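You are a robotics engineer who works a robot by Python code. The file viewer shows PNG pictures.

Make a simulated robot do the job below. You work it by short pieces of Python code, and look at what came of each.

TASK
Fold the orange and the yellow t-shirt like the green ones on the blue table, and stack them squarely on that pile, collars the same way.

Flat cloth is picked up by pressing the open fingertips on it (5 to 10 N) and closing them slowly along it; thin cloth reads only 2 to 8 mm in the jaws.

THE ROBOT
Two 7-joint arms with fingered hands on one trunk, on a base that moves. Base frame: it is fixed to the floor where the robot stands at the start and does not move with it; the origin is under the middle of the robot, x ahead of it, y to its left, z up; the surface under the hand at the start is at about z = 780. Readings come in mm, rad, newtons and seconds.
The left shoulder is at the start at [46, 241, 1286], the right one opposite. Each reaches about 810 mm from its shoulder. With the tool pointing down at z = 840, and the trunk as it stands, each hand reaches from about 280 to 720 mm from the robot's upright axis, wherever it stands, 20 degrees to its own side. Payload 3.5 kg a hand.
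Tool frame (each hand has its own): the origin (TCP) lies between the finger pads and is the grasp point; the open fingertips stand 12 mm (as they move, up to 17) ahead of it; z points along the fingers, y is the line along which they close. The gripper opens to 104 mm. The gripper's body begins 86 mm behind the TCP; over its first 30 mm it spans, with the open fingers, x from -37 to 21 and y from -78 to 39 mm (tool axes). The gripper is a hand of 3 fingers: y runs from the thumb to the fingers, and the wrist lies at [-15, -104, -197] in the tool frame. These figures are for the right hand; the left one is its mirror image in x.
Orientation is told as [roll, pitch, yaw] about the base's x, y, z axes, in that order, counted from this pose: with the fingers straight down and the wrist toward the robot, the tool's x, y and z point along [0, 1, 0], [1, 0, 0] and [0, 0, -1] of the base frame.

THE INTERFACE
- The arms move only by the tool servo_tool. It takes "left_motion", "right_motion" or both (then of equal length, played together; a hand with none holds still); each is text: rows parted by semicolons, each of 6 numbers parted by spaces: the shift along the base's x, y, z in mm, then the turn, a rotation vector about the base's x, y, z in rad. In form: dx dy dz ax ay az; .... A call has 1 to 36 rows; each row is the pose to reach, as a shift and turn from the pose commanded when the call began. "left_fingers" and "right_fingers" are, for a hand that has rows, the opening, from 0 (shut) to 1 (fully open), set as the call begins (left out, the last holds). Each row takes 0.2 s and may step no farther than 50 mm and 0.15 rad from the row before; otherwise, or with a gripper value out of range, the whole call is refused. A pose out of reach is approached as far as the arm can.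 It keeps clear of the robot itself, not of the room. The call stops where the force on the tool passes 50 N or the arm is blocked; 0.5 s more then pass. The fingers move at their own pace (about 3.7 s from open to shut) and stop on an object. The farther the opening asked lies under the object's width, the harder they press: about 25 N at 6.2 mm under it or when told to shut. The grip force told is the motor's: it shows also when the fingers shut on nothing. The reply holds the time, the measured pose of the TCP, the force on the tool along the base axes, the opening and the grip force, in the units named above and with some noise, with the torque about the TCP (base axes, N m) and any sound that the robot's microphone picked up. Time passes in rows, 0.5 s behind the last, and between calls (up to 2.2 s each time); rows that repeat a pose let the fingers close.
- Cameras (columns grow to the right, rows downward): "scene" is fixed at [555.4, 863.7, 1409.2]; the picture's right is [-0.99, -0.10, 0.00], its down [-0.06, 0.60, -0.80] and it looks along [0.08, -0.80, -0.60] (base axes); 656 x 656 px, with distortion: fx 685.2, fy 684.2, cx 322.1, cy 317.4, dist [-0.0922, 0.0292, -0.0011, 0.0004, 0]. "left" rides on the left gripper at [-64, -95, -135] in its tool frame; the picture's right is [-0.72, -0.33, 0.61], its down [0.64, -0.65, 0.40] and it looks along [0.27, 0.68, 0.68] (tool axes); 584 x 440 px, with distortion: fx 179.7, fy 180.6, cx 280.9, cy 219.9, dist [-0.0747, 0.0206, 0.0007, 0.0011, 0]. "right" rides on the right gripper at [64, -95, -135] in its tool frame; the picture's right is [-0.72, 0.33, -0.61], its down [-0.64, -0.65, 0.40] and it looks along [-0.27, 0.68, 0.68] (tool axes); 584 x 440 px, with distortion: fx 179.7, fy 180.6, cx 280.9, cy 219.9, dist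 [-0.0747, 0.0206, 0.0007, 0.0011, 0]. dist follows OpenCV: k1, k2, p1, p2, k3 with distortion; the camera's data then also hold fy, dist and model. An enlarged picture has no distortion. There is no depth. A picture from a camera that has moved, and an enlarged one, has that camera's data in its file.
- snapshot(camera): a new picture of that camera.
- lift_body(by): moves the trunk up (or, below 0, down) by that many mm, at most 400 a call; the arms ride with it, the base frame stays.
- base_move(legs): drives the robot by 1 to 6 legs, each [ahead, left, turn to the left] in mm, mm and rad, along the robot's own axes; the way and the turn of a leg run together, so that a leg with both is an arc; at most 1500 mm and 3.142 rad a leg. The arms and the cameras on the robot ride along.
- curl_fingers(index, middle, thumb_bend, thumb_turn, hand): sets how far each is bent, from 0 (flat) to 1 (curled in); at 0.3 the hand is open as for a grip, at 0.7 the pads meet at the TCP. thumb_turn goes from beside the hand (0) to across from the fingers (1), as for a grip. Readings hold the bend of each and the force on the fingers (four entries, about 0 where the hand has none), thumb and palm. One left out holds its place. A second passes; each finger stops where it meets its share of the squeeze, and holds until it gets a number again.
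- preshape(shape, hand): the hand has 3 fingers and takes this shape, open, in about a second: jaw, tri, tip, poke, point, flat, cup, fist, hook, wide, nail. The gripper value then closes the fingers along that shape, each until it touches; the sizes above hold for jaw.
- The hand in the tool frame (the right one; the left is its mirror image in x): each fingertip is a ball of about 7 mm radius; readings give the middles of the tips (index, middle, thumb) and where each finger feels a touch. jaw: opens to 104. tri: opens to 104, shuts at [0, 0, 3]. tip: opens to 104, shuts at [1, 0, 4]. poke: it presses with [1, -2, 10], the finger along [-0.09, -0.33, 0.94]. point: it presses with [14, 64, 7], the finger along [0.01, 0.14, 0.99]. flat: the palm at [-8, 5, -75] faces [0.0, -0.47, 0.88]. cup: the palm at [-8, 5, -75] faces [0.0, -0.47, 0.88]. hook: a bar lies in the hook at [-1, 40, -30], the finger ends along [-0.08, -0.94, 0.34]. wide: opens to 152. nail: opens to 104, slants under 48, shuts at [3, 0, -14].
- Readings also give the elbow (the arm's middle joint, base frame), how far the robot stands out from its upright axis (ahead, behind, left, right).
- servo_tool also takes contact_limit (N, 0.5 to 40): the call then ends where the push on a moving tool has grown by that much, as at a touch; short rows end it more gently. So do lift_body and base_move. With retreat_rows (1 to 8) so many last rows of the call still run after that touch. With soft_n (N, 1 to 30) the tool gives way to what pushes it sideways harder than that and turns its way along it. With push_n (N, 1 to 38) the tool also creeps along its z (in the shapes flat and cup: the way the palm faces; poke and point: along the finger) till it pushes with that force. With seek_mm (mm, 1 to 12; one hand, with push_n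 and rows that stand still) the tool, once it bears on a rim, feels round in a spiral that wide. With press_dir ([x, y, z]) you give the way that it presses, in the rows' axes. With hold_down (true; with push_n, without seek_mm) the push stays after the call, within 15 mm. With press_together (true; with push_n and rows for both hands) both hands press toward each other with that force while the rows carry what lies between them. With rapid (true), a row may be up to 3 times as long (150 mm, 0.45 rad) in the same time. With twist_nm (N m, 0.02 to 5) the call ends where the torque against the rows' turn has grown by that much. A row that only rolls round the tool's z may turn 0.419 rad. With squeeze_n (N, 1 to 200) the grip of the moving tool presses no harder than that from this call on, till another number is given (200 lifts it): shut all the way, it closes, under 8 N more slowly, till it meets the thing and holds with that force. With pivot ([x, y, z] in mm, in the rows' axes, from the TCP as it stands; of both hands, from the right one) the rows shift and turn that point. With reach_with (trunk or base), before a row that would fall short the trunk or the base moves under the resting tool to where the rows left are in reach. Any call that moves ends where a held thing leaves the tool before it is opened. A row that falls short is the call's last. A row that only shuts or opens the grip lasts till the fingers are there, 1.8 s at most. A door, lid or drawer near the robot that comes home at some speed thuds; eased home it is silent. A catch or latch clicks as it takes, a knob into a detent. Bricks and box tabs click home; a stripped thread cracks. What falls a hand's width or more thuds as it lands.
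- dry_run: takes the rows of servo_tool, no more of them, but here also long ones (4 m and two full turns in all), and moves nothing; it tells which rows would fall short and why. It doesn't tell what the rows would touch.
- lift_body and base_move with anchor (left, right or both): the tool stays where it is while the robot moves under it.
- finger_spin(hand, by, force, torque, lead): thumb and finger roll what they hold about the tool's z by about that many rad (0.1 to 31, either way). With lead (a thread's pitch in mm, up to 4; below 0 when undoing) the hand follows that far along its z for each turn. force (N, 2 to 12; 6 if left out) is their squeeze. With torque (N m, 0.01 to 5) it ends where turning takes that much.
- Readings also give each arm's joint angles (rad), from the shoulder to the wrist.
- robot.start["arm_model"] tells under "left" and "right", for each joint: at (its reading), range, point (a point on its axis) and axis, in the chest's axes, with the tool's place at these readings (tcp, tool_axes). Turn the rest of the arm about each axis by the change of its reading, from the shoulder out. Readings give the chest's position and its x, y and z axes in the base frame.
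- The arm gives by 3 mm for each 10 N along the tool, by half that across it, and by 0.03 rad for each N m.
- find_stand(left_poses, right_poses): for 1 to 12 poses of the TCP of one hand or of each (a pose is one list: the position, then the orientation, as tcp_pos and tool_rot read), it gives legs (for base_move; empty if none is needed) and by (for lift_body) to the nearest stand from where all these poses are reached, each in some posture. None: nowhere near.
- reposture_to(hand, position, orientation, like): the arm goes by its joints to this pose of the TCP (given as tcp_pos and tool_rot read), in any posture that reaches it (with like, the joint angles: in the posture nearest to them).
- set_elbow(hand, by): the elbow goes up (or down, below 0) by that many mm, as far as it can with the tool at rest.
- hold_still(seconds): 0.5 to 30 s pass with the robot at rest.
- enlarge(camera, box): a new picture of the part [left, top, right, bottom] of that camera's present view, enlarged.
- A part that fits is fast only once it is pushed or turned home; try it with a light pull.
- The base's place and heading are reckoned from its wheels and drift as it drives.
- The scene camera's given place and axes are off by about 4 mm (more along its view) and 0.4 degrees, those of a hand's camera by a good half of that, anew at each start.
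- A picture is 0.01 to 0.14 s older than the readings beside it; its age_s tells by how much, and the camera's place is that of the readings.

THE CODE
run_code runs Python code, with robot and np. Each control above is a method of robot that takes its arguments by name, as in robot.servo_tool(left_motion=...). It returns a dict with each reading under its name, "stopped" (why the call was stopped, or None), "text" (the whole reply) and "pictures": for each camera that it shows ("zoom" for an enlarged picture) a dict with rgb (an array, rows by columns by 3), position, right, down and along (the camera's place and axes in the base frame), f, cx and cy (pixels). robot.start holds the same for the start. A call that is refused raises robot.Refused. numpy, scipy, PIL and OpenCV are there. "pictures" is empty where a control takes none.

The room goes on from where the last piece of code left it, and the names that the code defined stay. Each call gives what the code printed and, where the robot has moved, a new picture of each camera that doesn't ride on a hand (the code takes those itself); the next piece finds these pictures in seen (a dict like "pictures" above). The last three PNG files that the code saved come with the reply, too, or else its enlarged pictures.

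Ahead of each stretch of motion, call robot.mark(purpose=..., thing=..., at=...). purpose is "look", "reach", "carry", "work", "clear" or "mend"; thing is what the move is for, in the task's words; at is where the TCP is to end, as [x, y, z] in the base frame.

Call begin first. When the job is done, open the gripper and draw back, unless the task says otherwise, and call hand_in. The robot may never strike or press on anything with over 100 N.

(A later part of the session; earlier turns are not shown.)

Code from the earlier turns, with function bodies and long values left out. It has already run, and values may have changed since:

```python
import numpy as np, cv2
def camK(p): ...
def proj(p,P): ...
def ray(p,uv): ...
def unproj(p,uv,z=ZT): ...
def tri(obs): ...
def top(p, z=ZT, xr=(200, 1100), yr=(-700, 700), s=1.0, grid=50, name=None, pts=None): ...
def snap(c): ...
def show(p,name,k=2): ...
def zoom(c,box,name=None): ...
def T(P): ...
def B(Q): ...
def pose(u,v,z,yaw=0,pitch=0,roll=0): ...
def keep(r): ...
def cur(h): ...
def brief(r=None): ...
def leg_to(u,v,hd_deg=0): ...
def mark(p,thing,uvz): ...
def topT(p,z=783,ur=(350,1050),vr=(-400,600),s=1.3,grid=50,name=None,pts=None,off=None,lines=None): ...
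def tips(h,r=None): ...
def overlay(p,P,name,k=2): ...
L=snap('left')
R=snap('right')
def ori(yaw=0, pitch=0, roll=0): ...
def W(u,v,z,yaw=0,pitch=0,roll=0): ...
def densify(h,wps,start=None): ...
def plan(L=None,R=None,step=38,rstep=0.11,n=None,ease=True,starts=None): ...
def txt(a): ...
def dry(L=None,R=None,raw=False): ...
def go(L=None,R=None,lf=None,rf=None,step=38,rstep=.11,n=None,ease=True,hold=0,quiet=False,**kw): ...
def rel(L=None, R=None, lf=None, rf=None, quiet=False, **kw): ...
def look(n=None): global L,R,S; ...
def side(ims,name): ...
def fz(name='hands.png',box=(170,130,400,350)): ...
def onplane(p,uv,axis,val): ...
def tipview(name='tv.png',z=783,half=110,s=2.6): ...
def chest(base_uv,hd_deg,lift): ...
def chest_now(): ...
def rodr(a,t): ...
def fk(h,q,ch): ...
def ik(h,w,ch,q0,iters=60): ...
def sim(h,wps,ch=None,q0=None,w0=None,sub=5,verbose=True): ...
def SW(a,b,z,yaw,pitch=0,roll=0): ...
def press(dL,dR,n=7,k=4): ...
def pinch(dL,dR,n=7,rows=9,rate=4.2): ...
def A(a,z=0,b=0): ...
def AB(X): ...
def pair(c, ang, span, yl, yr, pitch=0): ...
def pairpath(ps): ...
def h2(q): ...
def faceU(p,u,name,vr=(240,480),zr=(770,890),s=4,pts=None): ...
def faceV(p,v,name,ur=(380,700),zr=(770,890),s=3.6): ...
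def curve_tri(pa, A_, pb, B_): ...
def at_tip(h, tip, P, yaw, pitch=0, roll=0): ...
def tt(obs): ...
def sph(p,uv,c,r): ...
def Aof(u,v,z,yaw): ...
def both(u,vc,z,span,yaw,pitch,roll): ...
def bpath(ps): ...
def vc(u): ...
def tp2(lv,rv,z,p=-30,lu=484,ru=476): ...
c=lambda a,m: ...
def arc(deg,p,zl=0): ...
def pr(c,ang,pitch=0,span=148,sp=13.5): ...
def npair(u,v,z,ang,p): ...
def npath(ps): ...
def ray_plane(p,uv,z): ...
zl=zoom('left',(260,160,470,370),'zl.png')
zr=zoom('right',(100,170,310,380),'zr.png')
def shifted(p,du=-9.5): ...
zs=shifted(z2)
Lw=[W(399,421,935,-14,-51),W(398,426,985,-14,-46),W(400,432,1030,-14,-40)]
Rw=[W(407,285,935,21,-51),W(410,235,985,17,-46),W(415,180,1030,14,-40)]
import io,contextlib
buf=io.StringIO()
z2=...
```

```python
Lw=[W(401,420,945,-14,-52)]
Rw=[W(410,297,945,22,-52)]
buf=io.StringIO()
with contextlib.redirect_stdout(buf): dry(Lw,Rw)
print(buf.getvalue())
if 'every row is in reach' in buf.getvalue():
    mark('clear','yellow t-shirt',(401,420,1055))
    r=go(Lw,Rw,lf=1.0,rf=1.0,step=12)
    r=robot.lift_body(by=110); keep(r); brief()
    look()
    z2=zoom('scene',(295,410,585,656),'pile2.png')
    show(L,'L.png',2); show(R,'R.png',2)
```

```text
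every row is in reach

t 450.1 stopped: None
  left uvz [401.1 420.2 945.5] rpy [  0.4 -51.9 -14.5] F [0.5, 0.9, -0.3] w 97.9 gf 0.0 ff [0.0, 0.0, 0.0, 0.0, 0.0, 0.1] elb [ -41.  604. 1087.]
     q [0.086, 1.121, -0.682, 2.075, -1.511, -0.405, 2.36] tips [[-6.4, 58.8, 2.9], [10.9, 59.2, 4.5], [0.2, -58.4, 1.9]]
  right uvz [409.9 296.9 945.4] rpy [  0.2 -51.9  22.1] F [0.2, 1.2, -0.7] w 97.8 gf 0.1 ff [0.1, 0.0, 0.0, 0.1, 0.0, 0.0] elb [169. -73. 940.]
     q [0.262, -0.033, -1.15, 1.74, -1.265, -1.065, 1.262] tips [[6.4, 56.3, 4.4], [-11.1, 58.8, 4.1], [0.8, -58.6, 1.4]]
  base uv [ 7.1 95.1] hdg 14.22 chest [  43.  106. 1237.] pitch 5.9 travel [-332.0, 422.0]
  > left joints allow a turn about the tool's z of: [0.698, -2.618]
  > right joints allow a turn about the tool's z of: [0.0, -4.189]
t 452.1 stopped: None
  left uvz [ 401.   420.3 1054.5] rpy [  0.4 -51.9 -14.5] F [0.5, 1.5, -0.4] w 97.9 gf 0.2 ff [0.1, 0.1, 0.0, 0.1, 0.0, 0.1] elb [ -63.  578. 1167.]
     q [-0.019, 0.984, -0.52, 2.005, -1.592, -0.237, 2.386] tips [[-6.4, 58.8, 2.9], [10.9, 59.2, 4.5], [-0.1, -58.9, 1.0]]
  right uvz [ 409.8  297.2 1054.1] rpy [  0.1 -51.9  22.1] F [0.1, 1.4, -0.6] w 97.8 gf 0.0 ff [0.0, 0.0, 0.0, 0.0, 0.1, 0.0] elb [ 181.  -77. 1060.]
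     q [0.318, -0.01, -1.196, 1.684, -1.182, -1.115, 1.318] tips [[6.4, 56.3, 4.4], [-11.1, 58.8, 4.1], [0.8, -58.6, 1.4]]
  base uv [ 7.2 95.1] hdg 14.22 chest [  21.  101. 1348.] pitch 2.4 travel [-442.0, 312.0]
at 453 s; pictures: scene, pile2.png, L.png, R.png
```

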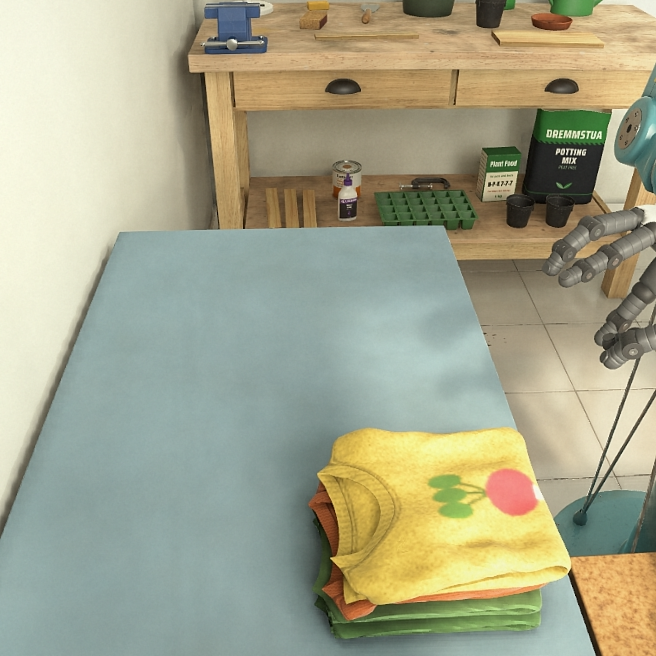

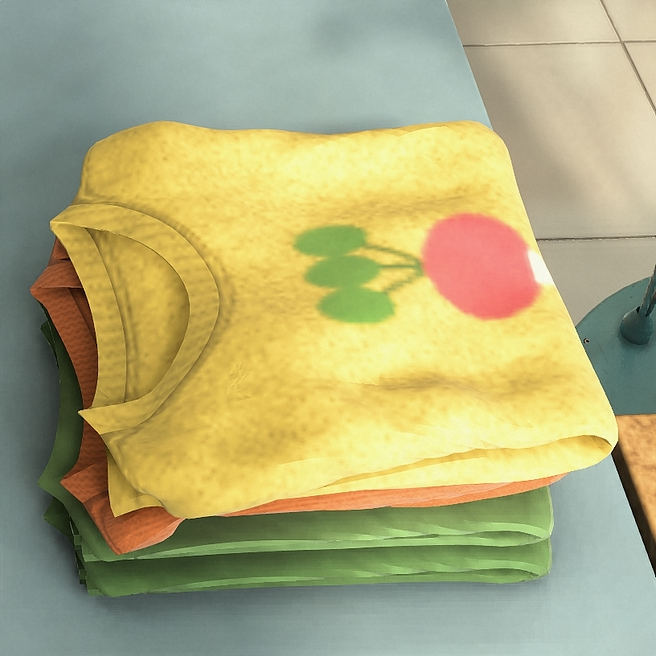

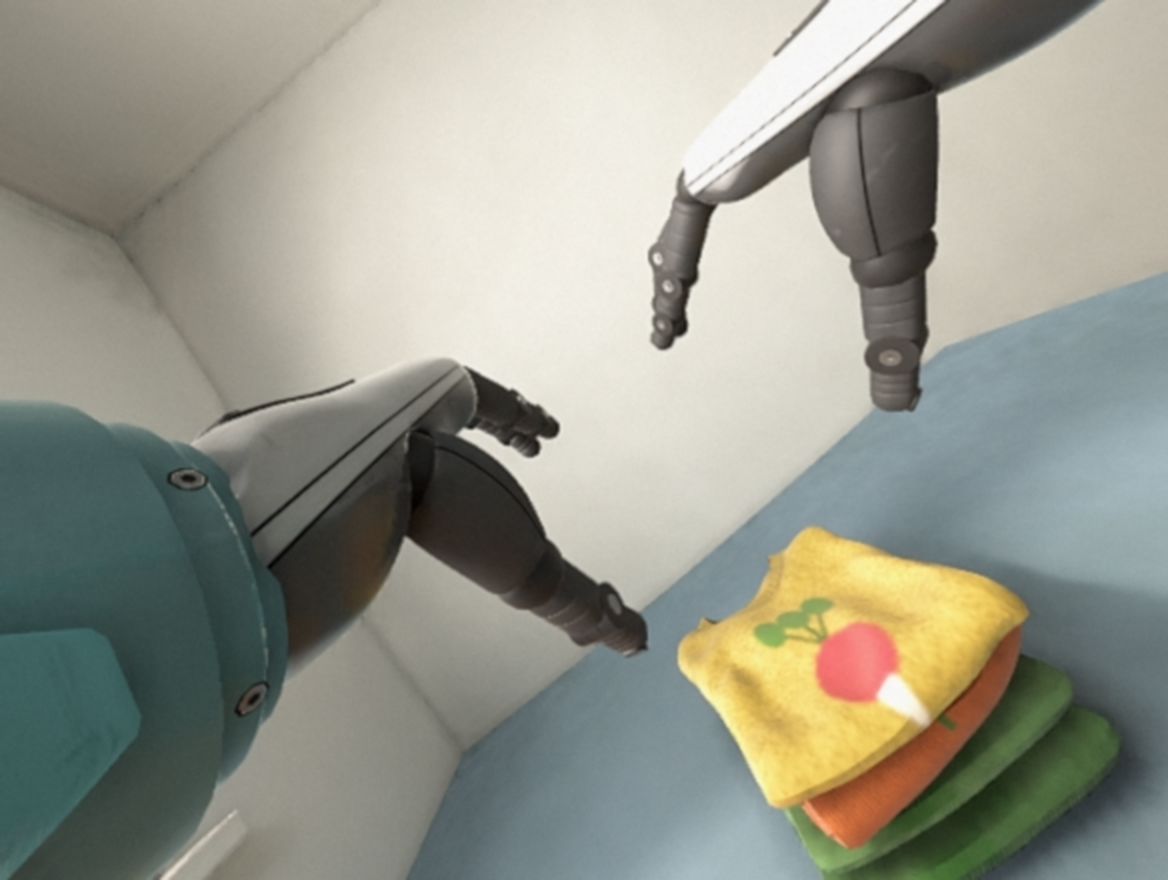

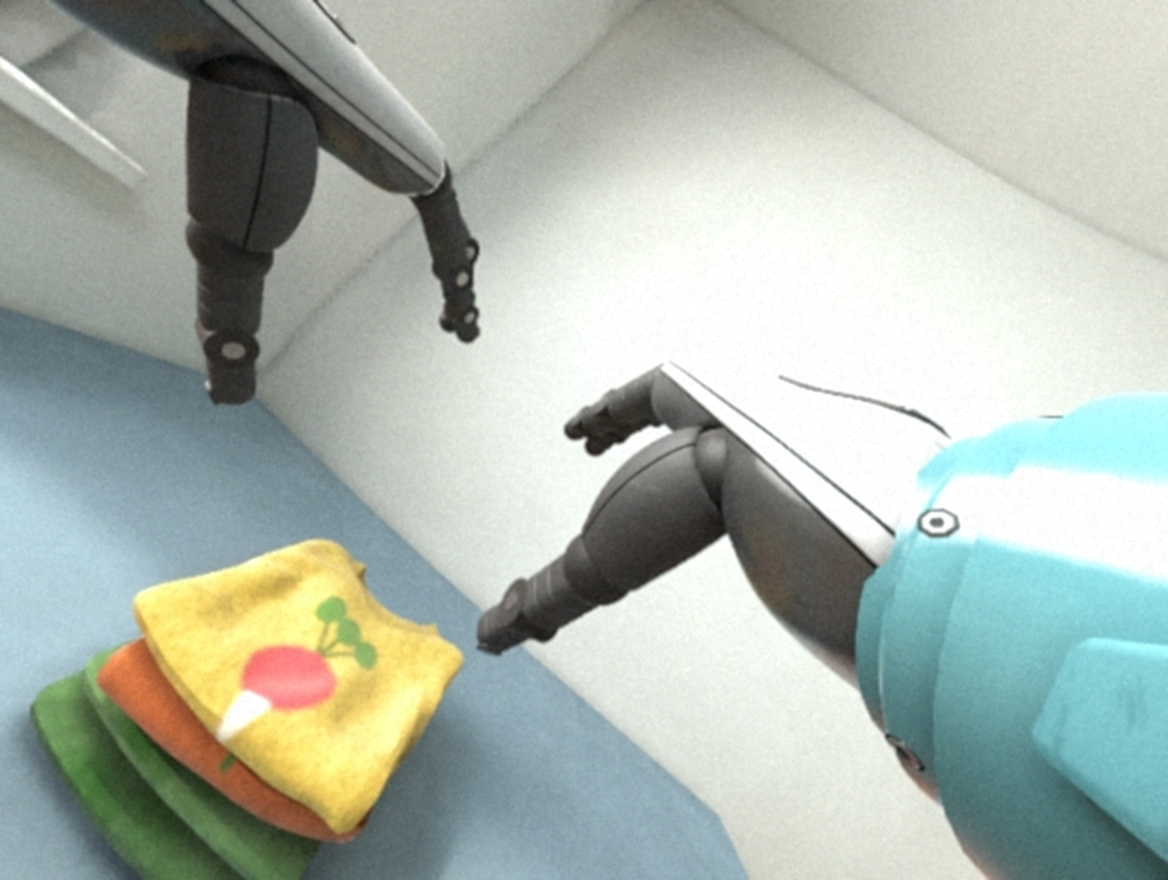

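```python
zs=shifted(z2)
h=lambda x,y:(x/2,y/2)
for name,obs in {'collar tip L':[(L,h(703,619)),(R,h(365,567)),(zs,(79,411))],
                 'collar tip R':[(L,h(770,557)),(R,h(436,625)),(zs,(51,222))],
                 'shoulder L':[(L,h(680,655)),(R,h(322,541)),(zs,(185,505))],
                 'shoulder R':[(L,h(812,529)),(R,h(461,657)),(zs,(150,126))],
                 'nose L':[(L,h(778,803)),(R,h(136,600)),(zs,(616,440))],
                 'nose R':[(L,h(1027,612)),(R,h(343,830)),(zs,(490,130))],
                 'mid leaf':[(L,h(792,620)),(R,h(348,632)),(zs,(340,271))],
                 'radish':[(L,h(857,660)),(R,h(288,677)),(zs,(480,266))],
                 }.items():
    print(name, end=' '); tt(obs)
topT(L,872,(380,720),(220,500),2.4,name='tl.png')
topT(R,872,(380,720),(220,500),2.4,name='tr.png')
```

```text
collar tip L [637.7 417.8 863.1] [0.5 1.2 1.5]
collar tip R [646.7 316.9 864.4] [1.2 1.2 0.3]
shoulder L [600.  459.7 868.1] [2.6 1.7 2.1]
shoulder R [597.7 276.  882.1] [1.2 0.7 0.8]
nose L [425.  440.7 869.9] [0.5 0.7 1.1]
nose R [428.7 275.3 867. ] [3.5 1.  4.5]
mid leaf [520.7 359.6 875.7] [0.4 0.2 0.5]
radish [457.3 355.3 872.9] [1.2 0.5 0.8]
at 453 s; pictures: tl.png, tr.png
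```

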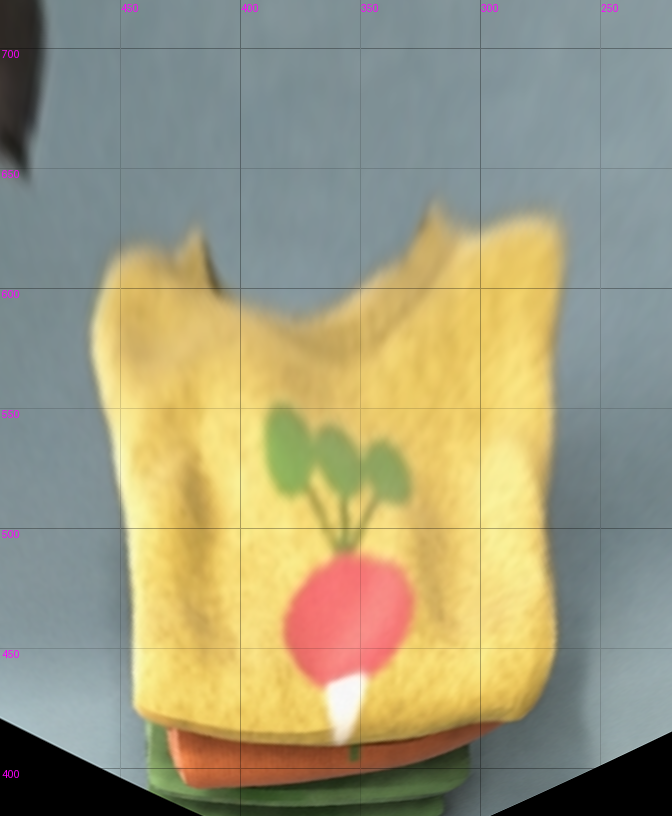

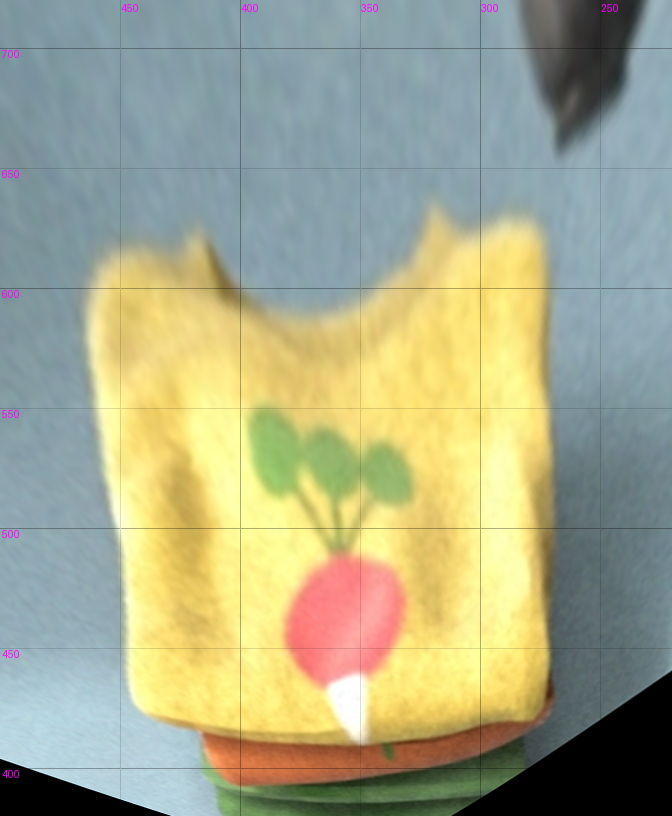

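Request:
hand_in()

```text
Handed in.
```

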